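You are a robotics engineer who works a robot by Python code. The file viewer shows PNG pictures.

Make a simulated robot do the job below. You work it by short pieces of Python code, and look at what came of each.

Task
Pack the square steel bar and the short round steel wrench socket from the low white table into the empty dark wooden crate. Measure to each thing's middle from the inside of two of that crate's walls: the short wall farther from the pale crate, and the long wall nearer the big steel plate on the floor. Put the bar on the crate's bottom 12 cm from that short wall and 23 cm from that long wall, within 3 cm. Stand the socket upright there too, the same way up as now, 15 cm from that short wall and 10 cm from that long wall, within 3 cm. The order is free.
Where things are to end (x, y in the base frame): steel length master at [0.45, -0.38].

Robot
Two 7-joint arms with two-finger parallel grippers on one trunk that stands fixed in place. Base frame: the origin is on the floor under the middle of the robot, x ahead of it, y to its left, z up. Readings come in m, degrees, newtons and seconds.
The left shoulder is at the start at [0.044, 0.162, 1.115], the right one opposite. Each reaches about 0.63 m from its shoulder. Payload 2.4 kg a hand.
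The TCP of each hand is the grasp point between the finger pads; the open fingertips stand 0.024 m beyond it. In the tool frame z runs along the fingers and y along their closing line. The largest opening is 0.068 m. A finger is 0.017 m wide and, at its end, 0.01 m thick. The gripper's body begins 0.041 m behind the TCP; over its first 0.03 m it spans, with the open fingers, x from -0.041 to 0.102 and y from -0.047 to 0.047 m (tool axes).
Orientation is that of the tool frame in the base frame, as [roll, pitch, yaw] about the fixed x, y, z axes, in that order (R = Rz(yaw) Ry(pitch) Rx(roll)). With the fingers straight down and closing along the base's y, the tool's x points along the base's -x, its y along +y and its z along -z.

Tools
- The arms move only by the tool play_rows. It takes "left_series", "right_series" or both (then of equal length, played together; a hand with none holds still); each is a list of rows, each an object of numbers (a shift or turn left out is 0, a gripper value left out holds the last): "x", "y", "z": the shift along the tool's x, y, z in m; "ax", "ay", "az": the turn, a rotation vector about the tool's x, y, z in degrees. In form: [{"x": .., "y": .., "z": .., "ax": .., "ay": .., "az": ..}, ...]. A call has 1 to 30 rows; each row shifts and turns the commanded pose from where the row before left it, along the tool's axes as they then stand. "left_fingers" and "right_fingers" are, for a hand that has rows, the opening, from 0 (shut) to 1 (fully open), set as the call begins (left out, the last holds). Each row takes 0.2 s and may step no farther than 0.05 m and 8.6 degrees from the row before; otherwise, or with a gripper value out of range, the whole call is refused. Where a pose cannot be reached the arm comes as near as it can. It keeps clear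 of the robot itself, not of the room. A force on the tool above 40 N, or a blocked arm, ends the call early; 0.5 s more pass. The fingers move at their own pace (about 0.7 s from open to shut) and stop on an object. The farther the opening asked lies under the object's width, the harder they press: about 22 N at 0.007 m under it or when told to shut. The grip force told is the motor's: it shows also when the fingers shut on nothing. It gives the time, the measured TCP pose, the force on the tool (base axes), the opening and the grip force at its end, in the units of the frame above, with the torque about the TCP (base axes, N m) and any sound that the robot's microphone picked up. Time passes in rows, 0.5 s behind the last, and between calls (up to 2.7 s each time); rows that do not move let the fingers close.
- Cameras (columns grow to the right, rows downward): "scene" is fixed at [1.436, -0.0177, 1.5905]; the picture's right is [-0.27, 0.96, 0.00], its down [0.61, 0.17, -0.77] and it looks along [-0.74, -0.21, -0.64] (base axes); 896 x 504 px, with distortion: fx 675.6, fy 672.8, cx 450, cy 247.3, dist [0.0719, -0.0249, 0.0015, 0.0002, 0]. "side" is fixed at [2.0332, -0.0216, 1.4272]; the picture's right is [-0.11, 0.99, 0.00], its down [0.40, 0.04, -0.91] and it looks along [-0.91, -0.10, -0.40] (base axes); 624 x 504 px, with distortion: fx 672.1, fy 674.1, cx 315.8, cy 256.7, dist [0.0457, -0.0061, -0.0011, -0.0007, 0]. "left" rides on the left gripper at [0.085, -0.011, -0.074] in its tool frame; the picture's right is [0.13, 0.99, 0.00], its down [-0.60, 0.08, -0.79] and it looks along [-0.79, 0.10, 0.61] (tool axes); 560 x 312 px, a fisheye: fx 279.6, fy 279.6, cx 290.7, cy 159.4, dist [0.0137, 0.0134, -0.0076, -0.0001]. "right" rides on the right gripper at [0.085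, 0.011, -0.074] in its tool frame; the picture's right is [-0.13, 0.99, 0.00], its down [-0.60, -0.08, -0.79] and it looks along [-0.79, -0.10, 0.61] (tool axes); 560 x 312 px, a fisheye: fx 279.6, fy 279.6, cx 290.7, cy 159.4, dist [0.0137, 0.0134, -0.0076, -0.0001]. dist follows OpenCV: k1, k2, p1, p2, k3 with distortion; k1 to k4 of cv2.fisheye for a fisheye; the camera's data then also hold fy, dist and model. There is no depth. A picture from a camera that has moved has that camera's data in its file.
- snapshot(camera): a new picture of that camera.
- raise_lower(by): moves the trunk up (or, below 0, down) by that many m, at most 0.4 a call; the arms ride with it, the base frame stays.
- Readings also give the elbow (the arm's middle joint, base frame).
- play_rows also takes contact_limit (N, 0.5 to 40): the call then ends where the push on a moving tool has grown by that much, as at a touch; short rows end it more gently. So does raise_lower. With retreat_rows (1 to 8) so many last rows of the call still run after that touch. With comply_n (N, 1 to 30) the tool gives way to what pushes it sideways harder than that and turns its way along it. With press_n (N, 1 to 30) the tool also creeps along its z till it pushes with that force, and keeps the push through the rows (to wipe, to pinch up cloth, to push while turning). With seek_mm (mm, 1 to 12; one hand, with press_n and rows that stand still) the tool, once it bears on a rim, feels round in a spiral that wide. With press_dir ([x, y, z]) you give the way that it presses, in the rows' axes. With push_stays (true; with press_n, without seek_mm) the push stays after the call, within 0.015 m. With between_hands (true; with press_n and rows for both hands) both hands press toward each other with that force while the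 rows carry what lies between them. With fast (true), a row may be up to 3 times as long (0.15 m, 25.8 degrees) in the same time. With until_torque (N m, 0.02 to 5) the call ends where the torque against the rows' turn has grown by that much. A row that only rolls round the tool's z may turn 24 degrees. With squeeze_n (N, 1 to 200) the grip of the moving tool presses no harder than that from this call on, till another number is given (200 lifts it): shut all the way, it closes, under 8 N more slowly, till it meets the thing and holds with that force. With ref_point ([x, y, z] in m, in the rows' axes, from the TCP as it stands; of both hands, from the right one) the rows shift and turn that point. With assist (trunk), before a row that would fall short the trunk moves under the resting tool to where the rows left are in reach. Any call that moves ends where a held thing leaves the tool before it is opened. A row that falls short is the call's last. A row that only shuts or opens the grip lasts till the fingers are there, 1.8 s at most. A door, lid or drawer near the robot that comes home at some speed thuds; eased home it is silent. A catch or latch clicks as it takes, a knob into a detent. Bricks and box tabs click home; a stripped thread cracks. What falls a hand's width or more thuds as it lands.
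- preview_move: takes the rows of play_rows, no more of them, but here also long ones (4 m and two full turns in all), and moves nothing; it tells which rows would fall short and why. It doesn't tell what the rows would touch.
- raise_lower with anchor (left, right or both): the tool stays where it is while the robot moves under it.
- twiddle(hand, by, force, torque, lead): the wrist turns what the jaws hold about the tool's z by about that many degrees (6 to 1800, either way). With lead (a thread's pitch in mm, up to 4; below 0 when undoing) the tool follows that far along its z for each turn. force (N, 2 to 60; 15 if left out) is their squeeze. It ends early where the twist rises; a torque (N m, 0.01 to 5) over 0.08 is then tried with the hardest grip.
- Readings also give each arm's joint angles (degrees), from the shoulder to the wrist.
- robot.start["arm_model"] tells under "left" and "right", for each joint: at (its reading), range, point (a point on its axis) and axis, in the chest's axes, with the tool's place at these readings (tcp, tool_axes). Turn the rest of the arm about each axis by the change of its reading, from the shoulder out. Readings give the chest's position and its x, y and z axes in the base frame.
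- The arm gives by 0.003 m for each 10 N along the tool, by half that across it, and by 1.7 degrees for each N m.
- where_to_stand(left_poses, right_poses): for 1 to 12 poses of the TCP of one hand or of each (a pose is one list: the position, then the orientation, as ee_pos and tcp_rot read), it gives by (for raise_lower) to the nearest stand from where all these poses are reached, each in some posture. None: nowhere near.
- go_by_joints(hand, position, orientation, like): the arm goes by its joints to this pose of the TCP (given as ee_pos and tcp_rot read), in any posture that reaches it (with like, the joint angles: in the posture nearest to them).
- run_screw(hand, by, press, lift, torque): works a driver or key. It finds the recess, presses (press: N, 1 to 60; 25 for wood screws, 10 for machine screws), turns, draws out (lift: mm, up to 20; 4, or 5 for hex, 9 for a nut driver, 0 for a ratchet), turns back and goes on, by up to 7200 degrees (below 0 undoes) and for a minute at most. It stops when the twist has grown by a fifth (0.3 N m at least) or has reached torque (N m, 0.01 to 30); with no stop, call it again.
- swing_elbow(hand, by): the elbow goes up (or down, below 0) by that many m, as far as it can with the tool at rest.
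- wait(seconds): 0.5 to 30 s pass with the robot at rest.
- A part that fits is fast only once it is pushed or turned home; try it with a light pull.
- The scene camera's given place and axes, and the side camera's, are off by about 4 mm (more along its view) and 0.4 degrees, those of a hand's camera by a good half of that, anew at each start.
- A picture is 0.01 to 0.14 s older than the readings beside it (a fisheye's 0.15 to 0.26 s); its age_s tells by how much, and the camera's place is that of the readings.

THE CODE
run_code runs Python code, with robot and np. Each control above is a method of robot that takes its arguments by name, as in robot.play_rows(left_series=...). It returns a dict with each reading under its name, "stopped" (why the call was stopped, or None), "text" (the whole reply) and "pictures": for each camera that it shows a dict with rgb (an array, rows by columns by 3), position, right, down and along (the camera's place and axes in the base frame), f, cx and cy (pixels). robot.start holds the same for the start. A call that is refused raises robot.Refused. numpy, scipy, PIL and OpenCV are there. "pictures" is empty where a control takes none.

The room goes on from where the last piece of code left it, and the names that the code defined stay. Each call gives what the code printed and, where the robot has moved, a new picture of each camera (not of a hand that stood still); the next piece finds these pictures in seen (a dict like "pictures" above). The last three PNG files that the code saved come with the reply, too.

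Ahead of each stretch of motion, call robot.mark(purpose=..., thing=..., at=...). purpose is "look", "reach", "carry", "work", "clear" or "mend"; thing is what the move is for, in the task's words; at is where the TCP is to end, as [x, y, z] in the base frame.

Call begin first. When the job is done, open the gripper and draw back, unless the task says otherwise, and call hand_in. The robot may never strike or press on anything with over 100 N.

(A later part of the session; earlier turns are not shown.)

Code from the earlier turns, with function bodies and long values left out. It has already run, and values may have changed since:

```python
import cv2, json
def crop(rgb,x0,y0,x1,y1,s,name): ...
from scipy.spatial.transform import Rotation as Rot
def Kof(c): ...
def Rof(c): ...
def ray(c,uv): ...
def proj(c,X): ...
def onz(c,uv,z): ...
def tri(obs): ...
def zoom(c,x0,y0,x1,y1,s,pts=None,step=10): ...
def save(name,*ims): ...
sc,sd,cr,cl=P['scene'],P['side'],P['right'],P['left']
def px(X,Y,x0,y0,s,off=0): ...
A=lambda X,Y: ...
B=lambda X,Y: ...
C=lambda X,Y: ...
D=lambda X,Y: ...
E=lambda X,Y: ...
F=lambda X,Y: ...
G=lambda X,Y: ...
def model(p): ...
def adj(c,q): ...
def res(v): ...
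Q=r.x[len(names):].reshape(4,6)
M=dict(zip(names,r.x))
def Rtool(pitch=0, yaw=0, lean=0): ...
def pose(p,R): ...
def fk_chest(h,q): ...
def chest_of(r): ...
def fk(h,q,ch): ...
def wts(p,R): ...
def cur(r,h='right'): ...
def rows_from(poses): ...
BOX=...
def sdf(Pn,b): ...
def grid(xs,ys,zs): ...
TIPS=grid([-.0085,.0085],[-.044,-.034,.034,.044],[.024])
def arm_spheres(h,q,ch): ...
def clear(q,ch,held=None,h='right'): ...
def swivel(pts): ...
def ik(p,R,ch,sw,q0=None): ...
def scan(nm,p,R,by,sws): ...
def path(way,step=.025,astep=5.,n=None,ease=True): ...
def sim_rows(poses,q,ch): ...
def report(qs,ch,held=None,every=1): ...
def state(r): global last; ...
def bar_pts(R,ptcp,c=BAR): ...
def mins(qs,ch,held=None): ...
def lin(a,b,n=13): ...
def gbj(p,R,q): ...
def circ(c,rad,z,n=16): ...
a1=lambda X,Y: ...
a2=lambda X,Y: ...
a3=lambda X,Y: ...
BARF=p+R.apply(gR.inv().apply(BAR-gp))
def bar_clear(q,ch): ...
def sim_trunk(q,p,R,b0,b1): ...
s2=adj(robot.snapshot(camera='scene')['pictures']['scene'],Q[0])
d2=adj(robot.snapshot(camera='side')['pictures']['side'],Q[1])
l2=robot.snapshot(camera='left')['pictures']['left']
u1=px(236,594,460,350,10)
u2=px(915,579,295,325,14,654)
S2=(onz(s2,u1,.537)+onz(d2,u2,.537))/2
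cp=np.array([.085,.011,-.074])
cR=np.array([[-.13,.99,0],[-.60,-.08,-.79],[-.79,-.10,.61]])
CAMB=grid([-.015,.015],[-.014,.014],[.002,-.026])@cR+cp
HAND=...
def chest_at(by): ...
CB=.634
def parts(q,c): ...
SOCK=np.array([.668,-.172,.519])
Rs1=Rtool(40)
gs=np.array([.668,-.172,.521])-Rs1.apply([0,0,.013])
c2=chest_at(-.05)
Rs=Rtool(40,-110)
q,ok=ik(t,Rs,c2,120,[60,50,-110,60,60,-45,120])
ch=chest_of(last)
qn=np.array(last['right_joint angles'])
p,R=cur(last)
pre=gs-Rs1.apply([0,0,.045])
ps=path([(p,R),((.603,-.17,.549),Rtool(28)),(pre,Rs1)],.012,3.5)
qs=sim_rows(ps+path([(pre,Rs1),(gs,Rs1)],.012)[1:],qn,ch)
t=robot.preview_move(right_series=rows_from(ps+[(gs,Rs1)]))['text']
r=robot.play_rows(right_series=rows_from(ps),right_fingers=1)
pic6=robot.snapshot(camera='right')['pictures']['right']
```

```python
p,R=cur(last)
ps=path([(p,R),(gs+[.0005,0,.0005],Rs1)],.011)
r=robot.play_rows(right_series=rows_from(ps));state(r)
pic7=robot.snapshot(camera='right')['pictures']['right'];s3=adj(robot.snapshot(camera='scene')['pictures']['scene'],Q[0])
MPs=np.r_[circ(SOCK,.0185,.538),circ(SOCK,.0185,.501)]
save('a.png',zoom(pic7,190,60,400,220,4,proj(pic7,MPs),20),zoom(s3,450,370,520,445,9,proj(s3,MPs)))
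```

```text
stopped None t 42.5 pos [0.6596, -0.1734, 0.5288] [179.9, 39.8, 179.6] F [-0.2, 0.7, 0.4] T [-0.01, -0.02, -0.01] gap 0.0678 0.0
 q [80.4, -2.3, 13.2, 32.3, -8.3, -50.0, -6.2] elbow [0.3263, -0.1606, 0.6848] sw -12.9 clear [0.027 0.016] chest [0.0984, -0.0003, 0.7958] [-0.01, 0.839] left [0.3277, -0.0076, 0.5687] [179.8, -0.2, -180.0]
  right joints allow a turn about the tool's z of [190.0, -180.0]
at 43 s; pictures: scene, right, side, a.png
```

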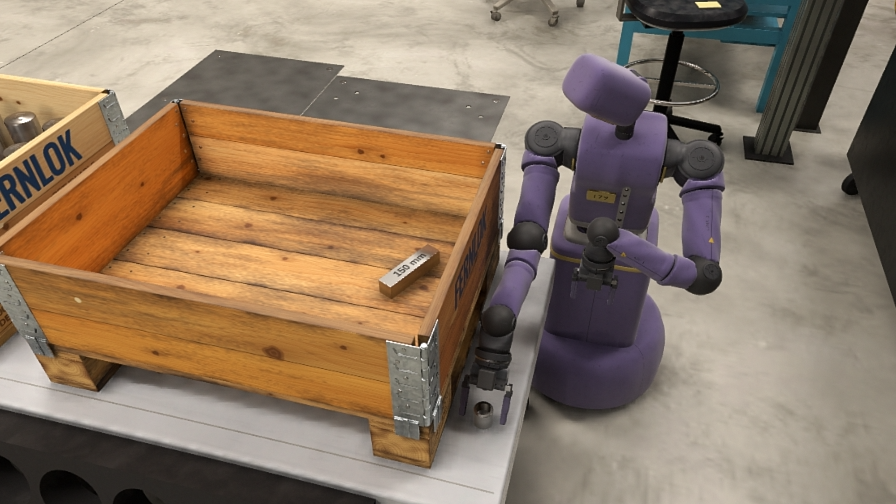

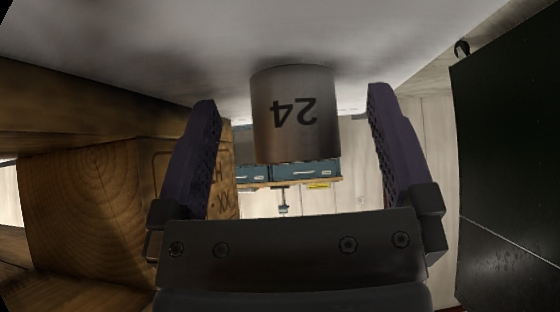

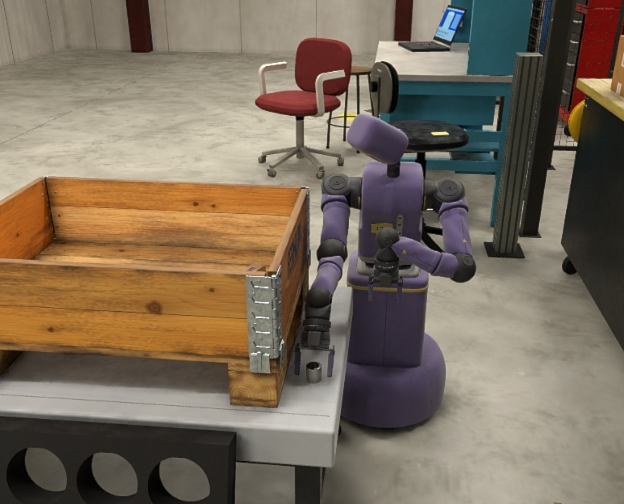

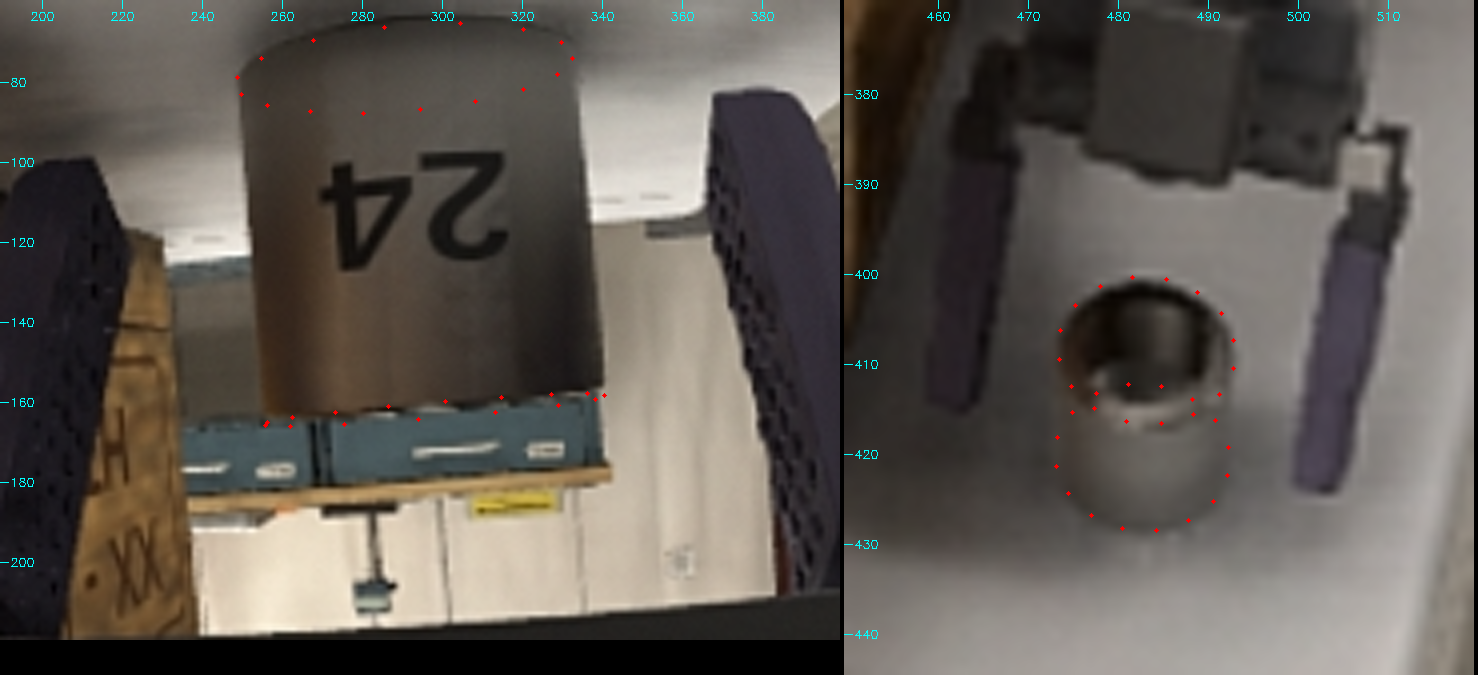

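```python
r=robot.play_rows(right_series=[{}],right_fingers=0,squeeze_n=7.5);state(r)
```

```text
stopped None t 45.5 pos [0.6594, -0.1737, 0.5285] [-179.8, 40.0, 179.8] F [0.7, 1.7, -0.6] T [0.04, 0.0, 0.02] gap 0.0371 6.9
 q [79.8, -2.4, 13.0, 33.2, -8.5, -50.0, -6.2] elbow [0.327, -0.159, 0.687] sw -12.7 clear [0.027 0.015] chest [0.0984, -0.0003, 0.7958] [-0.01, 0.839] left [0.3276, -0.0077, 0.5689] [179.8, -0.2, -180.0]
  left_mean force [-0.06, -0.04, -0.08]
  right_mean force [0.0, 0.09, 0.0]
  right joints allow a turn about the tool's z of [190.0, -180.0]
at 46 s; pictures: scene, right, side
```

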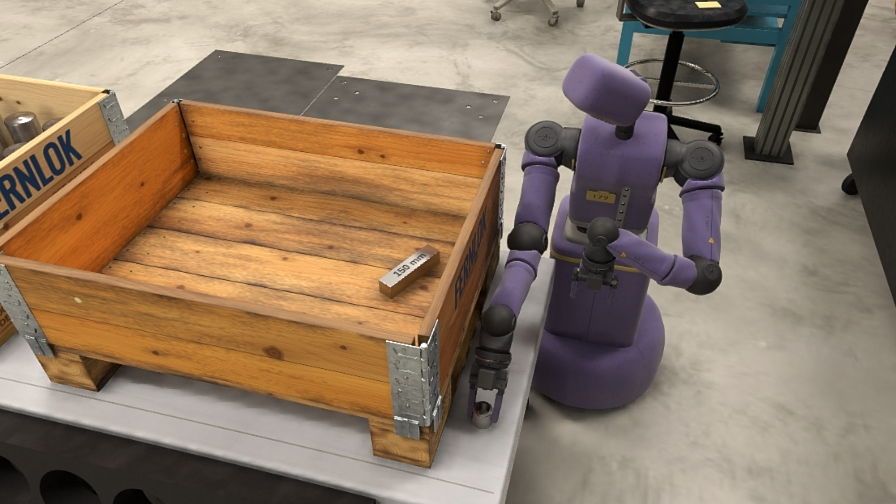

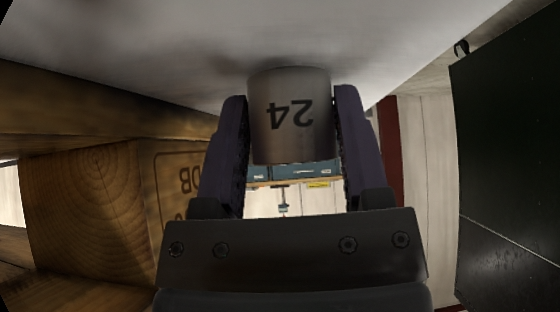

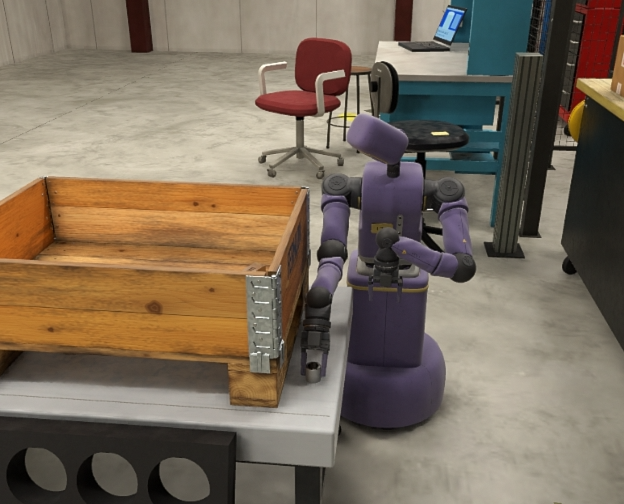

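```python
pg2=seen['right'];sp,sR=cur(last);SOCK=np.array([.668,-.1737,.5195]);soff=sR.inv().apply(SOCK-sp);print(soff)
held=sR.inv().apply(circ(SOCK,.0185,.501,8)-sp)
ch=chest_of(last);qn=np.array(last['right_joint angles'])
top=np.array([.565,-.163,.625])
psl=path([(sp,sR),(sp+[-.004,.001,.022],sR),(top,Rs1)],.02);ql=sim_rows(psl,qn,ch);print(mins(ql,ch,held))
q2,o=sim_trunk(ql[-1],top,Rs1,-.32,-.055);print(*o,sep='\n')
c2=chest_at(-.055)
for yaw in[-106,-110]:
  for sw in[95,103]:
    Rs=Rtool(40,yaw);t=np.array([.315,-.418,CB+.0185])-Rs.apply(soff);o=np.array([t[0]+.02,t[1]-.015,.87])
    qo,ok=ik(o,Rs,c2,sw,[90,60,-80,90,70,-80,100]);qd=sim_rows(path([(o,Rs),(t+[0,-.004,.05],Rs),(t,Rs)],.03),qo,c2)
    print(yaw,sw,ok,t.round(3),qo.round(),'joint',mins(lin(q2,qo,21),c2,held),'down',mins(qd,c2,held),parts(qd[-1],c2),qd[-1].round())
report(lin(q2,qo,11),c2,held)
```

```text
[-8.02853587e-04  7.33814771e-05  1.24221593e-02]
(24, 13, 12)
(np.float64(-0.32), [61, -10, 10, 96, -10, -93, -11], (34, 23, 12))
(np.float64(-0.27), [60, -10, 11, 91, -10, -90, -11], (34, 23, 13))
(np.float64(-0.21), [59, -9, 11, 86, -10, -87, -10], (34, 23, 13))
(np.float64(-0.16), [59, -9, 12, 80, -10, -85, -10], (36, 23, 14))
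(np.float64(-0.11), [59, -8, 12, 74, -10, -82, -9], (62, 23, 14))
(np.float64(-0.06), [59, -8, 12, 70, -10, -79, -9], (94, 44, 15))
-106 95 True [ 0.317 -0.41   0.661] [  85.   70.  -89.   92.   54. -104.  127.] joint (78, 39, 10) down (17, 13, 10) [17, 27, 16, 50, 12] [ 59.  48. -98.  59.  49. -72. 140.]
-106 103 True [ 0.317 -0.41   0.661] [ 101.   69. -110.   92.   60.  -99.  130.] joint (87, 41, 15) down (17, 13, 15) [17, 41, 16, 50, 12] [  68.   46. -116.   59.   59.  -67.  145.]
-110 95 True [ 0.318 -0.41   0.661] [  86.   69.  -90.   89.   56. -106.  129.] joint (78, 39, 9) down (19, 13, 9) [19, 31, 19, 51, 13] [ 59.  46. -97.  55.  52. -73. 141.]
-110 103 True [ 0.318 -0.41   0.661] [ 101.   68. -109.   89.   62. -101.  132.] joint (87, 41, 14) down (19, 13, 14) [19, 43, 19, 51, 13] [  67.   45. -114.   55.   62.  -68.  144.]
0 [ 0.565 -0.163  0.89 ] q [ 59  -8  12  70 -10 -79  -9] sw -15 arm 95 hand 44 z [ 0.64  0.   -0.77]
1 [ 0.575 -0.169  0.943] q [ 63   0   0  72  -3 -82   5] sw -0 arm 88 hand 91 z [ 0.71 -0.05 -0.7 ]
2 [ 0.577 -0.171  0.98 ] q [ 67   7 -12  74   4 -84  19] sw 14 arm 90 hand 125 z [ 0.75 -0.09 -0.66]
3 [ 0.572 -0.175  0.998] q [ 71  15 -24  75  11 -86  33] sw 28 arm 100 hand 142 z [ 0.76 -0.14 -0.64]
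4 [ 0.563 -0.188  1.001] q [ 76  22 -36  77  19 -88  48] sw 42 arm 116 hand 143 z [ 0.73 -0.21 -0.65]
5 [ 0.55  -0.211  0.99 ] q [ 80  30 -48  79  26 -90  62] sw 55 arm 134 hand 131 z [ 0.67 -0.3  -0.68]
6 [ 0.531 -0.246  0.971] q [ 84  38 -60  81  33 -92  76] sw 67 arm 152 hand 111 z [ 0.57 -0.4  -0.71]
7 [ 0.502 -0.29   0.947] q [ 88  45 -73  83  40 -94  90] sw 78 arm 140 hand 92 z [ 0.43 -0.51 -0.75]
8 [ 0.46  -0.339  0.921] q [ 92  53 -85  85  47 -96 104] sw 87 arm 120 hand 78 z [ 0.25 -0.59 -0.77]
9 [ 0.405 -0.387  0.895] q [ 96  60 -97  87  55 -99 118] sw 96 arm 113 hand 53 z [ 0.02 -0.63 -0.78]
10 [ 0.338 -0.425  0.87 ] q [ 101   68 -109   89   62 -101  132] sw 103 arm 120 hand 44 z [-0.22 -0.6  -0.77]
at 46 s; pictures: none, as the robot has not moved
```

```python
t_=robot.preview_move(right_series=rows_from(psl))['text'];print(t_);assert t_.startswith('every')
robot.mark(purpose='carry',thing='short round steel wrench socket',at=[.318,-.41,.661])
r=robot.play_rows(right_series=rows_from(psl),right_fingers=0,squeeze_n=16);state(r)
if r['stopped'] is None and r['right_finger_gap']>.033:
    r=robot.raise_lower(by=.26);state(r)
```

```text
every row is in reach
stopped None t 48.4 pos [0.5652, -0.1643, 0.6273] [180.0, 39.9, -180.0] F [0.4, -0.2, -2.1] T [0.0, 0.03, 0.01] gap 0.0369 12.3
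 q [61.1, -11.0, 11.0, 97.2, -10.5, -94.0, -12.2] elbow [0.2782, -0.1206, 0.6248] sw -15.4 clear [0.036 0.026] chest [0.0982, -0.0002, 0.7959] [-0.01, 0.839] left [0.3277, -0.0076, 0.5687] [179.8, -0.2, -180.0]
  right joints allow a turn about the tool's z of [10.0, -220.0]
stopped None t 52.1 pos [0.5663, -0.163, 0.8873] [179.6, 40.1, 179.8] F [-0.7, 0.3, -2.2] T [0.01, 0.04, 0.0] gap 0.0369 13.1
 q [57.5, -3.4, 5.2, 72.7, -4.0, -81.8, -3.9] elbow [0.2514, -0.1509, 0.9209] sw -6.1 clear [0.076 0.045] chest [0.0393, -0.0016, 1.0585] [-0.27, 0.579] left [0.3271, -0.0087, 0.8264] [179.7, 0.1, 180.0]
at 52 s; pictures: scene, right, left, side
```

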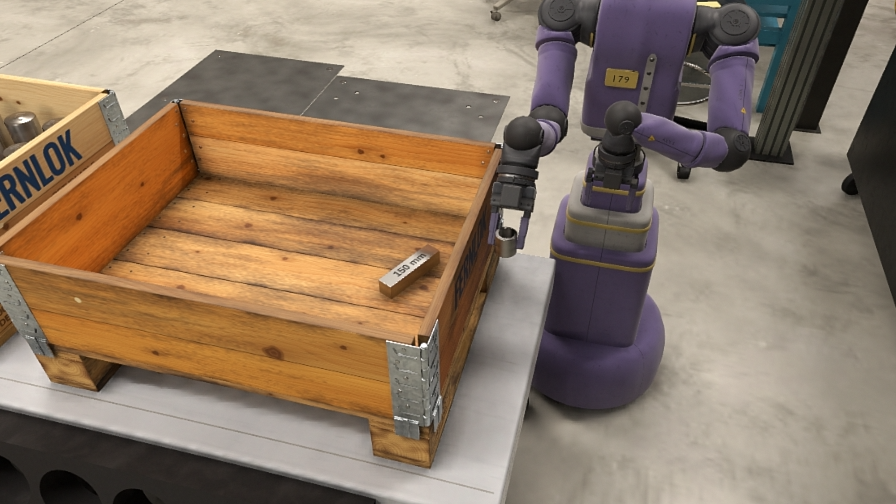

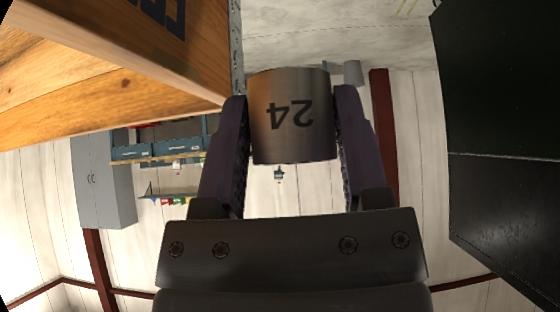

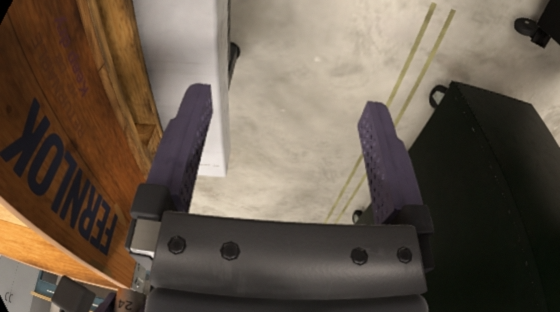

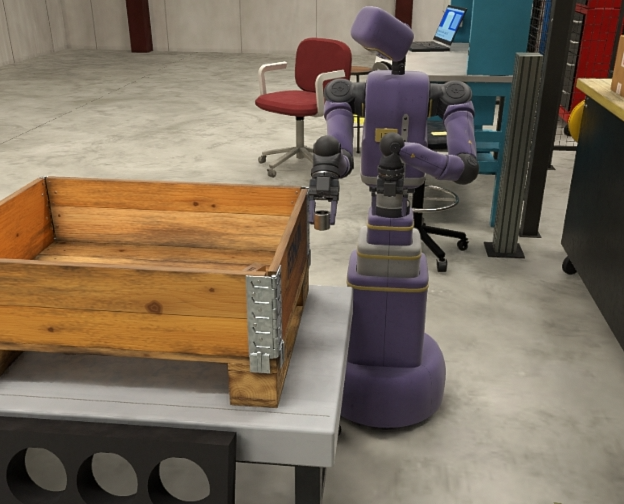

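```python
ch=chest_of(last);qn=np.array(last['right_joint angles'])
Rs=Rtool(40,-110);tS=np.array([.313,-.417,CB+.0185])-Rs.apply(soff);o=np.array([tS[0]+.015,tS[1]-.015,.865])
qo,ok=ik(o,Rs,ch,102,[90,60,-80,90,70,-80,100]);m=mins(lin(qn,qo,21),ch,held);print(ok,qo.round(),m);assert ok and min(m[:2])>25
r=gbj(o,Rs,qo);state(r)
ch=chest_of(last);qn=np.array(last['right_joint angles'])
psd=path([cur(last),(tS+[0,-.004,.06],Rs),(tS+[0,0,.012],Rs)],.025);qd=sim_rows(psd+[(tS,Rs)],qn,ch);print(mins(qd,ch,held),parts(qd[-1],ch))
print(robot.preview_move(right_series=rows_from(psd+[(tS-[0,0,.008],Rs)]))['text'])
s4=adj(robot.snapshot(camera='scene')['pictures']['scene'],Q[0])
BP=Rot.from_euler('z',-25.3,degrees=True).apply(grid([-.075,.075],[-.0175,.0175],[.0175]))+BARF
save('a.png',zoom(s4,360,220,480,320,8,proj(s4,BP)))
```

```text
True [ 100.   70. -108.   92.   61. -102.  133.] (71, 35, 13)
stopped None t 55.6 pos [0.3302, -0.4242, 0.8652] [-180.0, 40.0, 69.9] F [0.6, 1.2, -1.1] T [0.05, -0.03, 0.0] gap 0.0369 12.4
 q [94.2, 71.0, -100.3, 93.4, 58.7, -104.2, 132.6] elbow [0.1533, -0.3803, 1.0451] sw 98.9 clear [0.115 0.04 ] chest [0.038, -0.0019, 1.0592] [-0.27, 0.579] left [0.327, -0.0088, 0.8265] [179.9, -0.4, 180.0]
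(18, 13, 10) [18, 37, 18, 49, 13]
every row is in reach
at 56 s; pictures: scene, right, side, a.png
```

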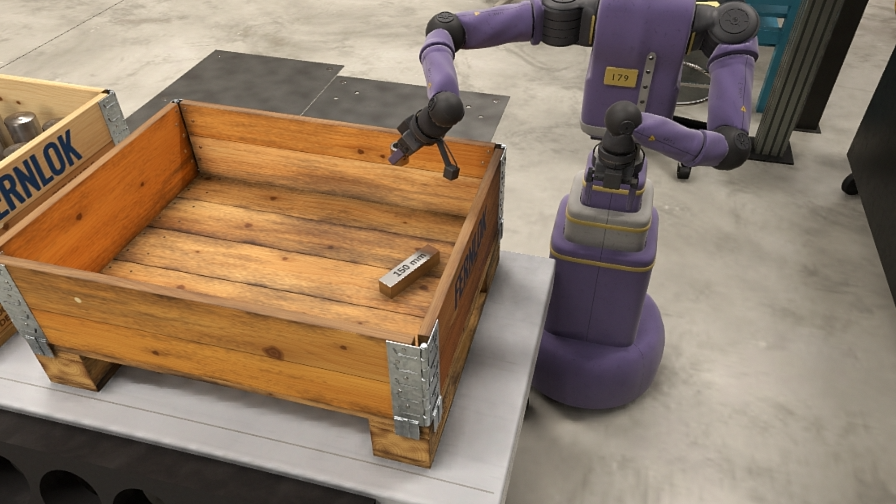

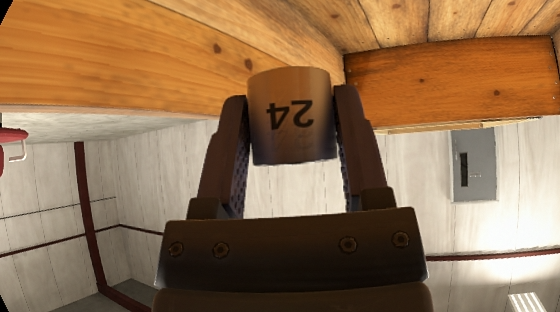

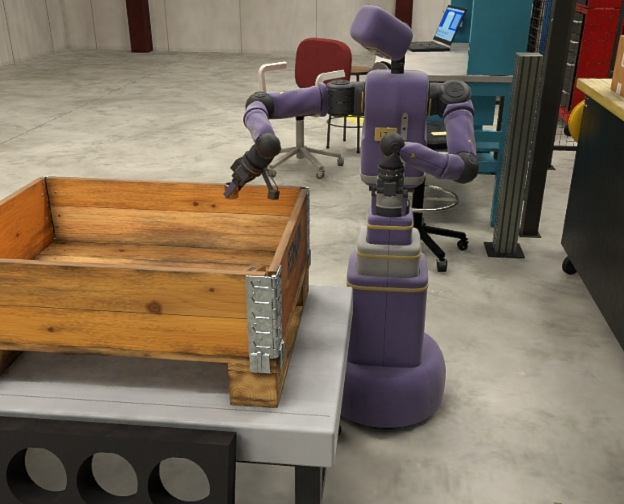

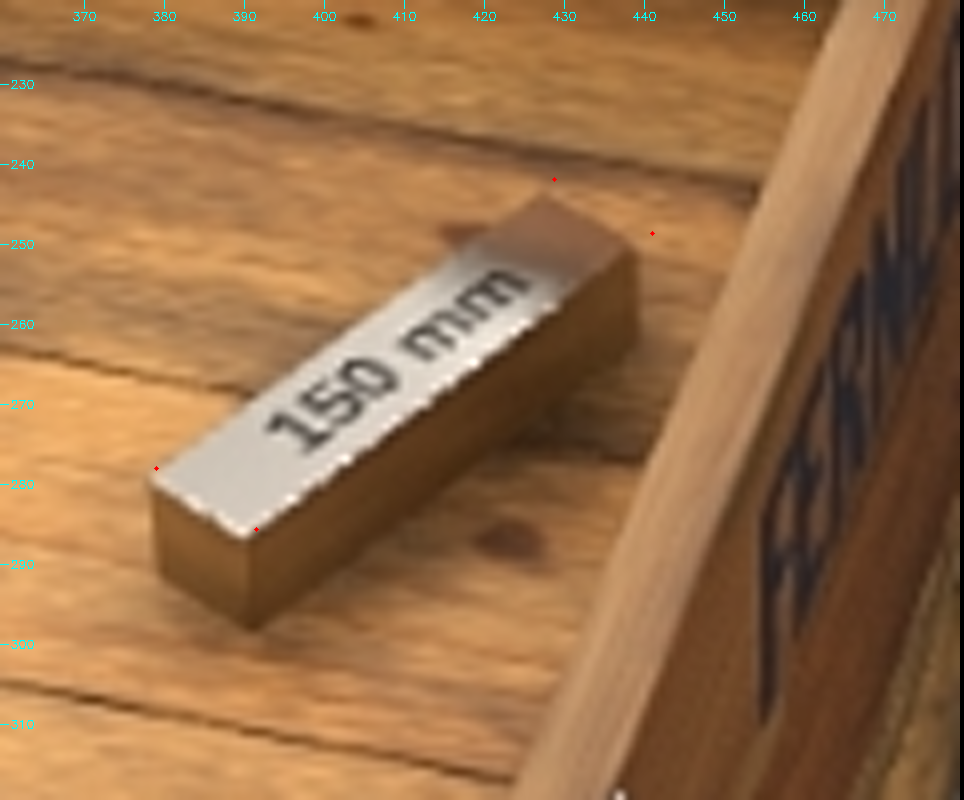

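```python
r=robot.play_rows(right_series=rows_from(psd));state(r)
if r['stopped'] is None and np.linalg.norm(r['right_force'])<4.5:
    p,R=cur(last)
    ps=path([(p,R),(p-[0,0,.02],R)],.0025,ease=False)
    r=robot.play_rows(right_series=rows_from(ps),contact_limit=4);state(r)
s5=adj(robot.snapshot(camera='scene')['pictures']['scene'],Q[0])
save('a.png',zoom(s5,360,140,500,310,6))
```

```text
stopped None t 57.8 pos [0.3153, -0.4088, 0.6733] [-180.0, 40.0, 69.9] F [-0.2, 0.2, -1.9] T [0.03, -0.01, 0.03] gap 0.0369 12.8
 q [66.9, 50.8, -107.8, 65.6, 56.1, -74.6, 146.1] elbow [0.1941, -0.331, 0.9585] sw 118.4 clear [0.016 0.017] chest [0.0382, -0.0016, 1.0573] [-0.27, 0.579] left [0.3269, -0.0091, 0.8269] [179.9, -0.4, 180.0]
  right joints allow a turn about the tool's z of [30.0, -320.0]
stopped stopped in row 7 (right hand): the force on the tool changed by as much as was asked; the commanded pose now lies on the row's line, as far along as the tool got t 59.6 pos [0.3167, -0.4089, 0.6629] [-180.0, 40.0, 69.9] F [0.4, -1.1, -2.4] T [0.01, 0.02, 0.03] gap 0.0369 12.3
 q [65.0, 48.8, -107.3, 61.9, 56.2, -72.8, 145.5] elbow [0.1974, -0.3249, 0.9535] sw 119.0 clear [0.016 0.016] chest [0.0382, -0.0015, 1.0572] [-0.271, 0.579] left [0.327, -0.0091, 0.8269] [179.9, -0.4, 180.0]
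  right joints allow a turn about the tool's z of [30.0, -320.0]
  stopped in row 7 (right hand) the force on the tool changed by as much as was asked; the commanded pose now lies on the row's line, as far along as the tool got
at 60 s; pictures: scene, right, side, a.png
```

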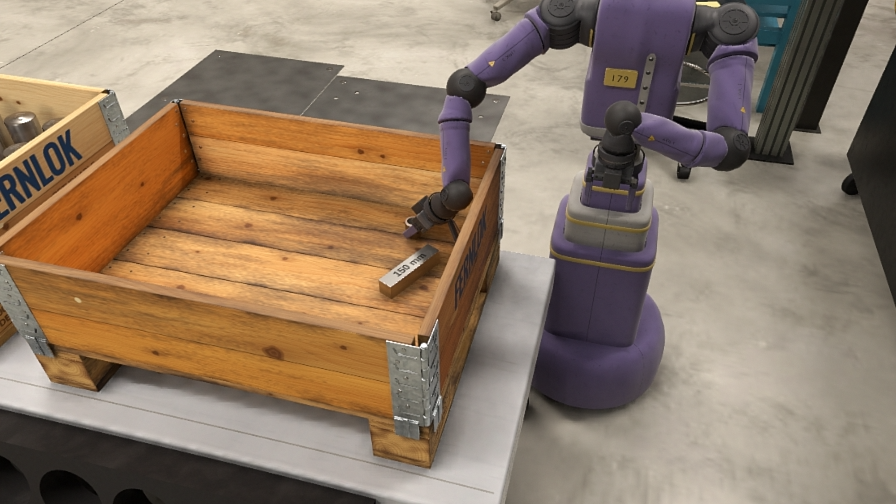

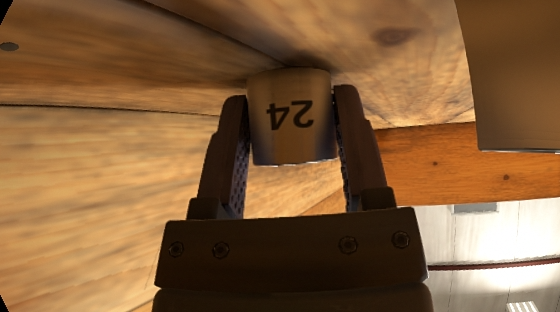

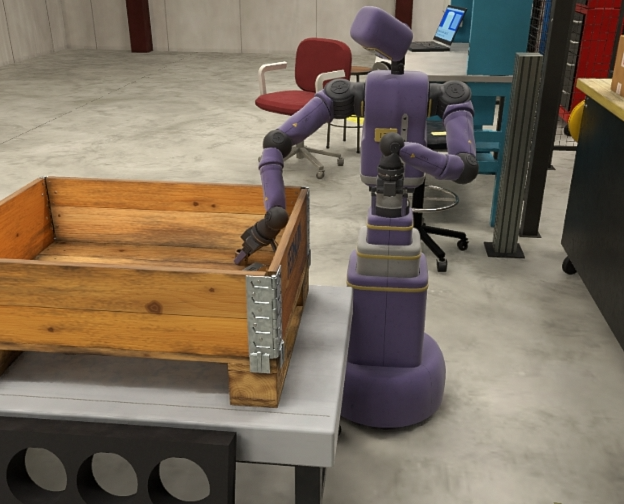

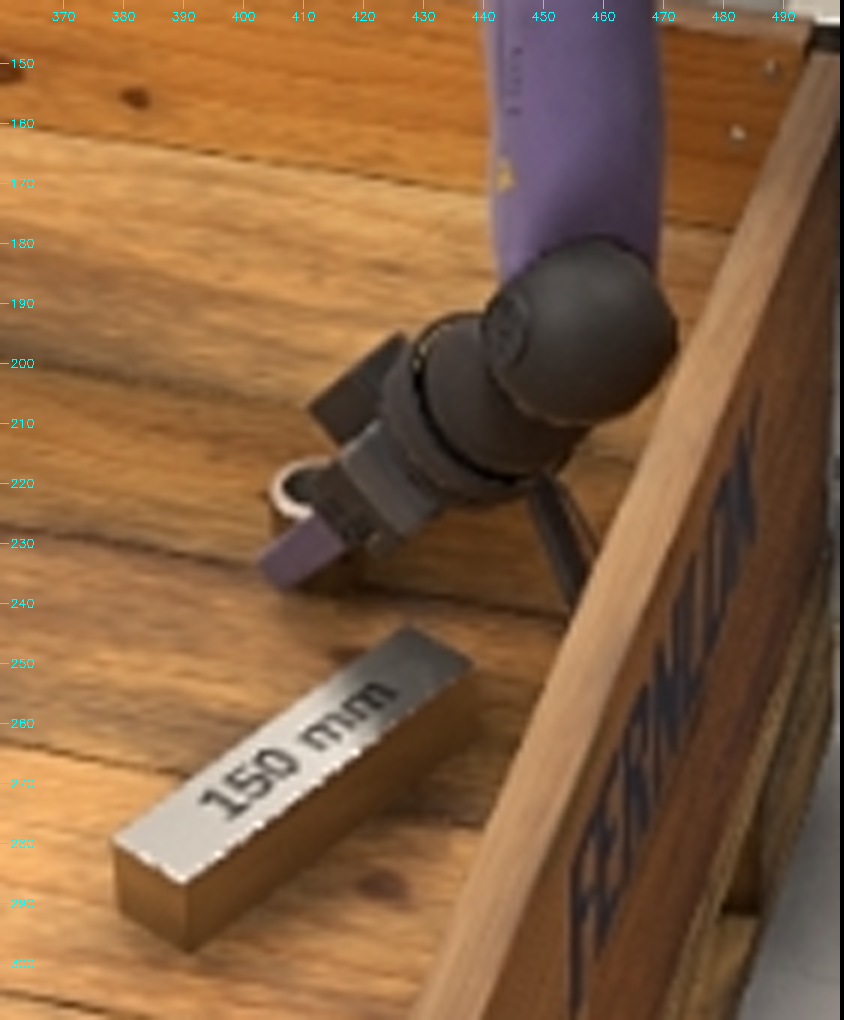

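```python
p,R=cur(last)
r=robot.play_rows(right_series=rows_from([(p,R),(p-[0,0,.0015],R)]));state(r)
p,R=cur(last);ch=chest_of(last);qn=np.array(last['right_joint angles']);SF=p+R.apply(soff);print('socket',SF)
end=np.array([.33,-.43,.905])
ps=path([(p,R),(p+[0,-.003,.055],R),(end,Rtool(42,-102))],.03);qs=sim_rows(ps,qn,ch);m=mins(qs,ch);print(m)
t_=robot.preview_move(right_series=rows_from(ps))['text'];print(t_);assert t_.startswith('every') and min(m[:2])>=10
robot.mark(purpose='clear',thing='short round steel wrench socket',at=end.tolist())
r=robot.play_rows(right_series=[{},{},{},{}]+rows_from(ps),right_fingers=1);state(r)
s6=adj(robot.snapshot(camera='scene')['pictures']['scene'],Q[0]);d6=adj(robot.snapshot(camera='side')['pictures']['side'],Q[1])
MPs=circ(SF,.0185,CB+.037,8)
save('a.png',zoom(s6,365,200,455,305,9,proj(s6,MPs)),zoom(d6,215,235,285,285,10,proj(d6,MPs)))
```

```text
stopped None t 60.2 pos [0.3167, -0.4086, 0.6628] [179.9, 40.1, 69.8] F [0.2, 0.6, 1.1] T [-0.06, -0.01, 0.0] gap 0.0369 11.8
 q [64.9, 48.6, -107.3, 61.6, 56.2, -72.7, 145.5] elbow [0.1979, -0.323, 0.9516] sw 119.0 clear [0.015 0.016] chest [0.0394, -0.0009, 1.0584] [-0.271, 0.579] left [0.3267, -0.0087, 0.8269] [179.9, -0.4, 180.0]
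  right joints allow a turn about the tool's z of [30.0, -320.0]
socket [ 0.31381432 -0.41671835  0.65381527]
(15, 16, 7)
every row is in reach
stopped None t 63.9 pos [0.3294, -0.4303, 0.9054] [-179.9, 41.9, 78.2] F [0.3, 0.1, -1.0] T [0.01, 0.01, 0.04] gap 0.0679 0.0
 q [97.9, 75.7, -96.2, 100.4, 54.5, -108.6, 122.6] elbow [0.137, -0.3896, 1.0534] sw 94.0 clear [0.144 0.067] chest [0.0382, -0.0019, 1.0585] [-0.271, 0.579] left [0.3269, -0.009, 0.8269] [179.9, -0.4, 180.0]
  right joints allow a turn about the tool's z of [50.0, -300.0]
at 64 s; pictures: scene, right, side, a.png
```

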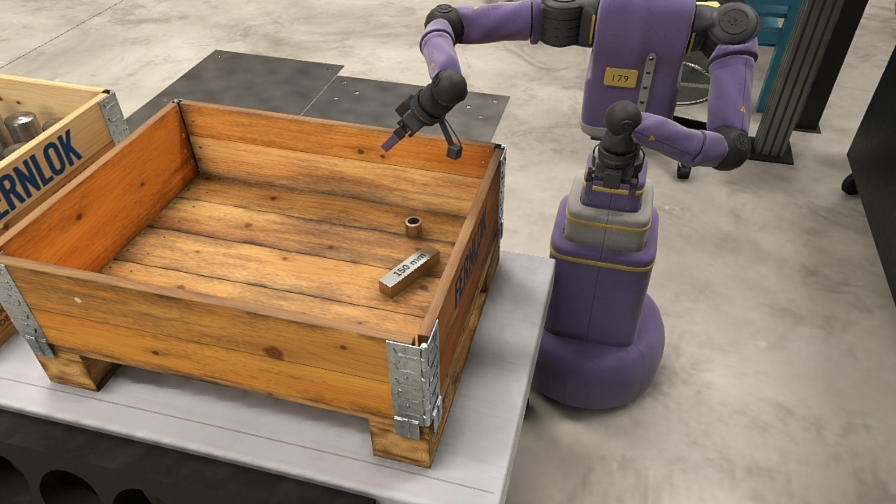

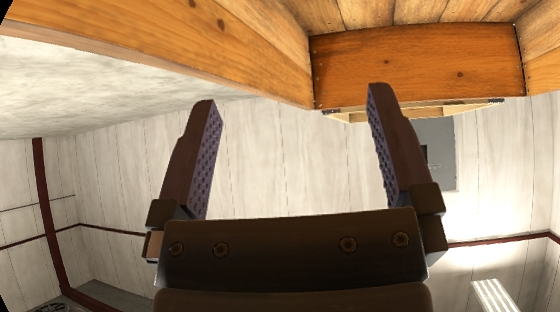

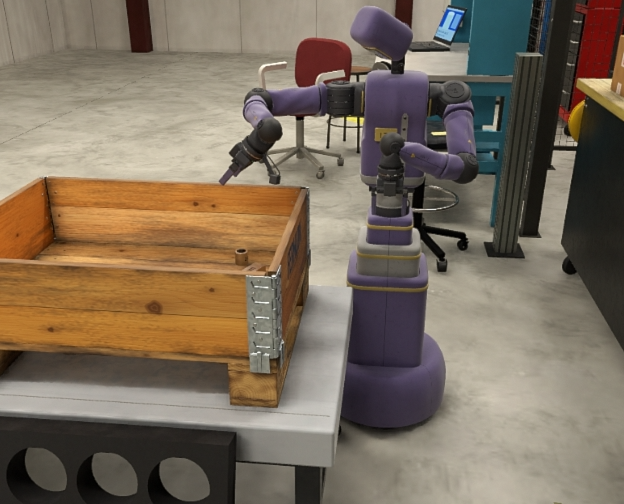

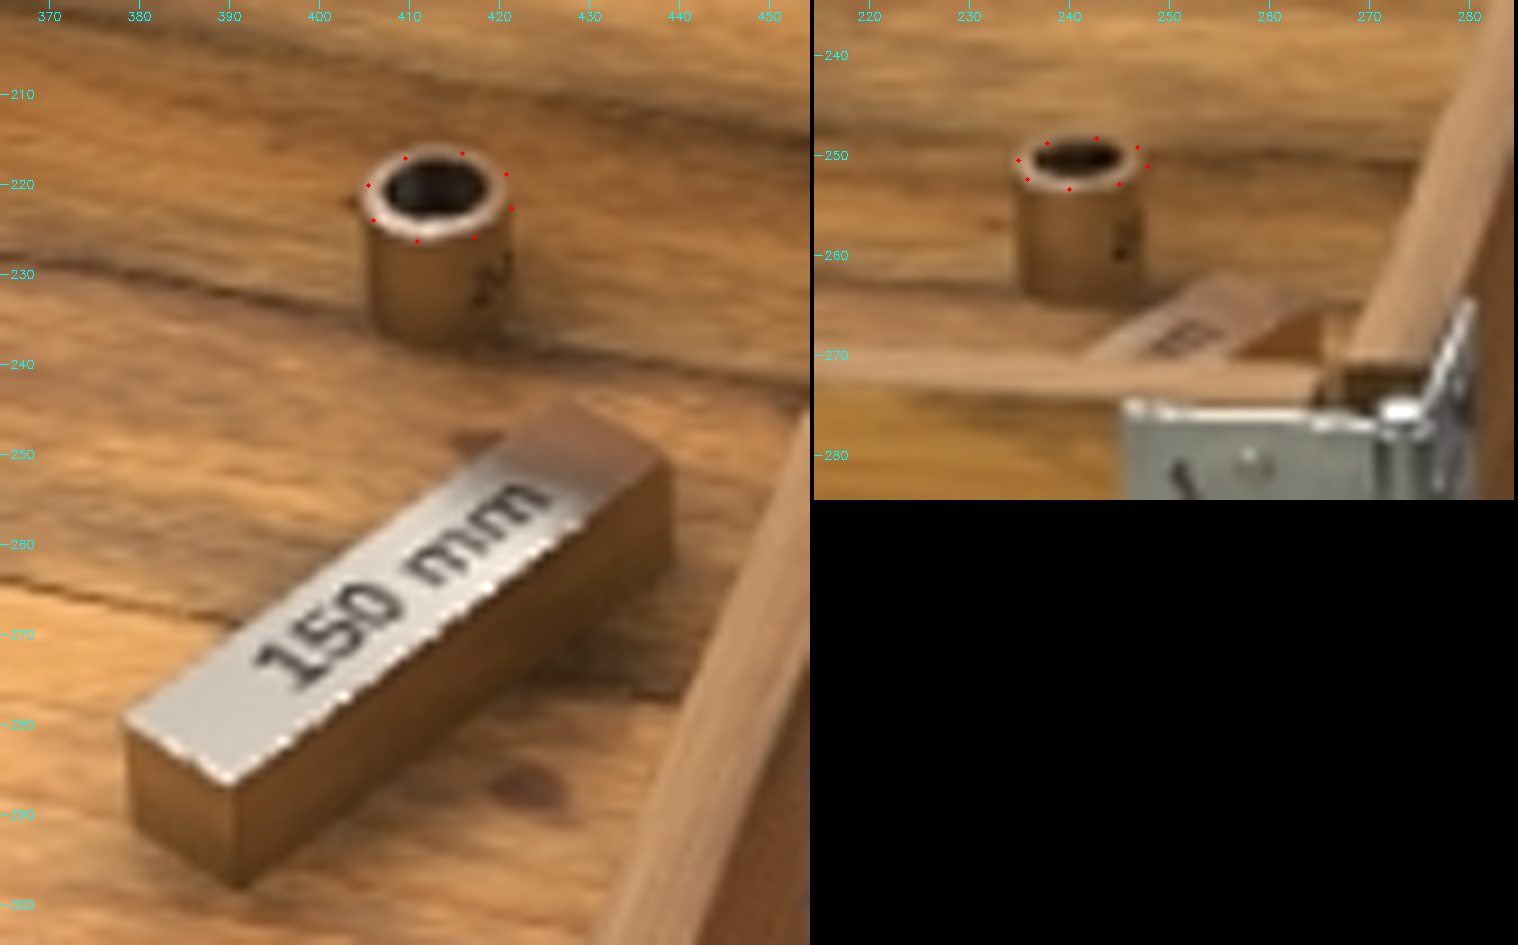

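```python
H=lambda X,Y:px(X,Y,365,200,9)
b=np.mean([onz(s6,H(*u),.670) for u in[(562,398),(672,455),(230,785),(122,718)]],0)
s=onz(s6,H(436,190),.672);print(tri([(s6,H(436,190)),(d6,px(1078,160,215,235,10,814))]))
for n,v in[('bar',b),('socket',s)]:print(n,v.round(3),'from short wall %.3f, from long wall %.3f'%(M['cy']-v[1],v[0]-M['cx']))
g_=lambda c,x0,y0,x1,y1:c['rgb'][y0:y1,x0:x1].mean(2)
for bx in[(380,320,450,440),(160,90,230,190),(0,70,130,200)]:print(cv2.phaseCorrelate(g_(sc,*bx),g_(s6,*bx)))
```

```text
(array([ 0.3111, -0.4187,  0.6708]), array([-0., -0.,  0.,  0.]))
bar [ 0.453 -0.381  0.67 ] from short wall 0.125, from long wall 0.235
socket [ 0.313 -0.418  0.672] from short wall 0.161, from long wall 0.094
((0.003254112447542923, 0.011773531389678737), 0.9936267844549899)
((-0.028203086008396383, 0.023106058391263673), 0.994476430447045)
((0.5147235228673992, 0.5024506920564988), 1.001434227007904)
at 64 s; pictures: none, as the robot has not moved
```

Request:
hand_in()

```text
Handed in.
```

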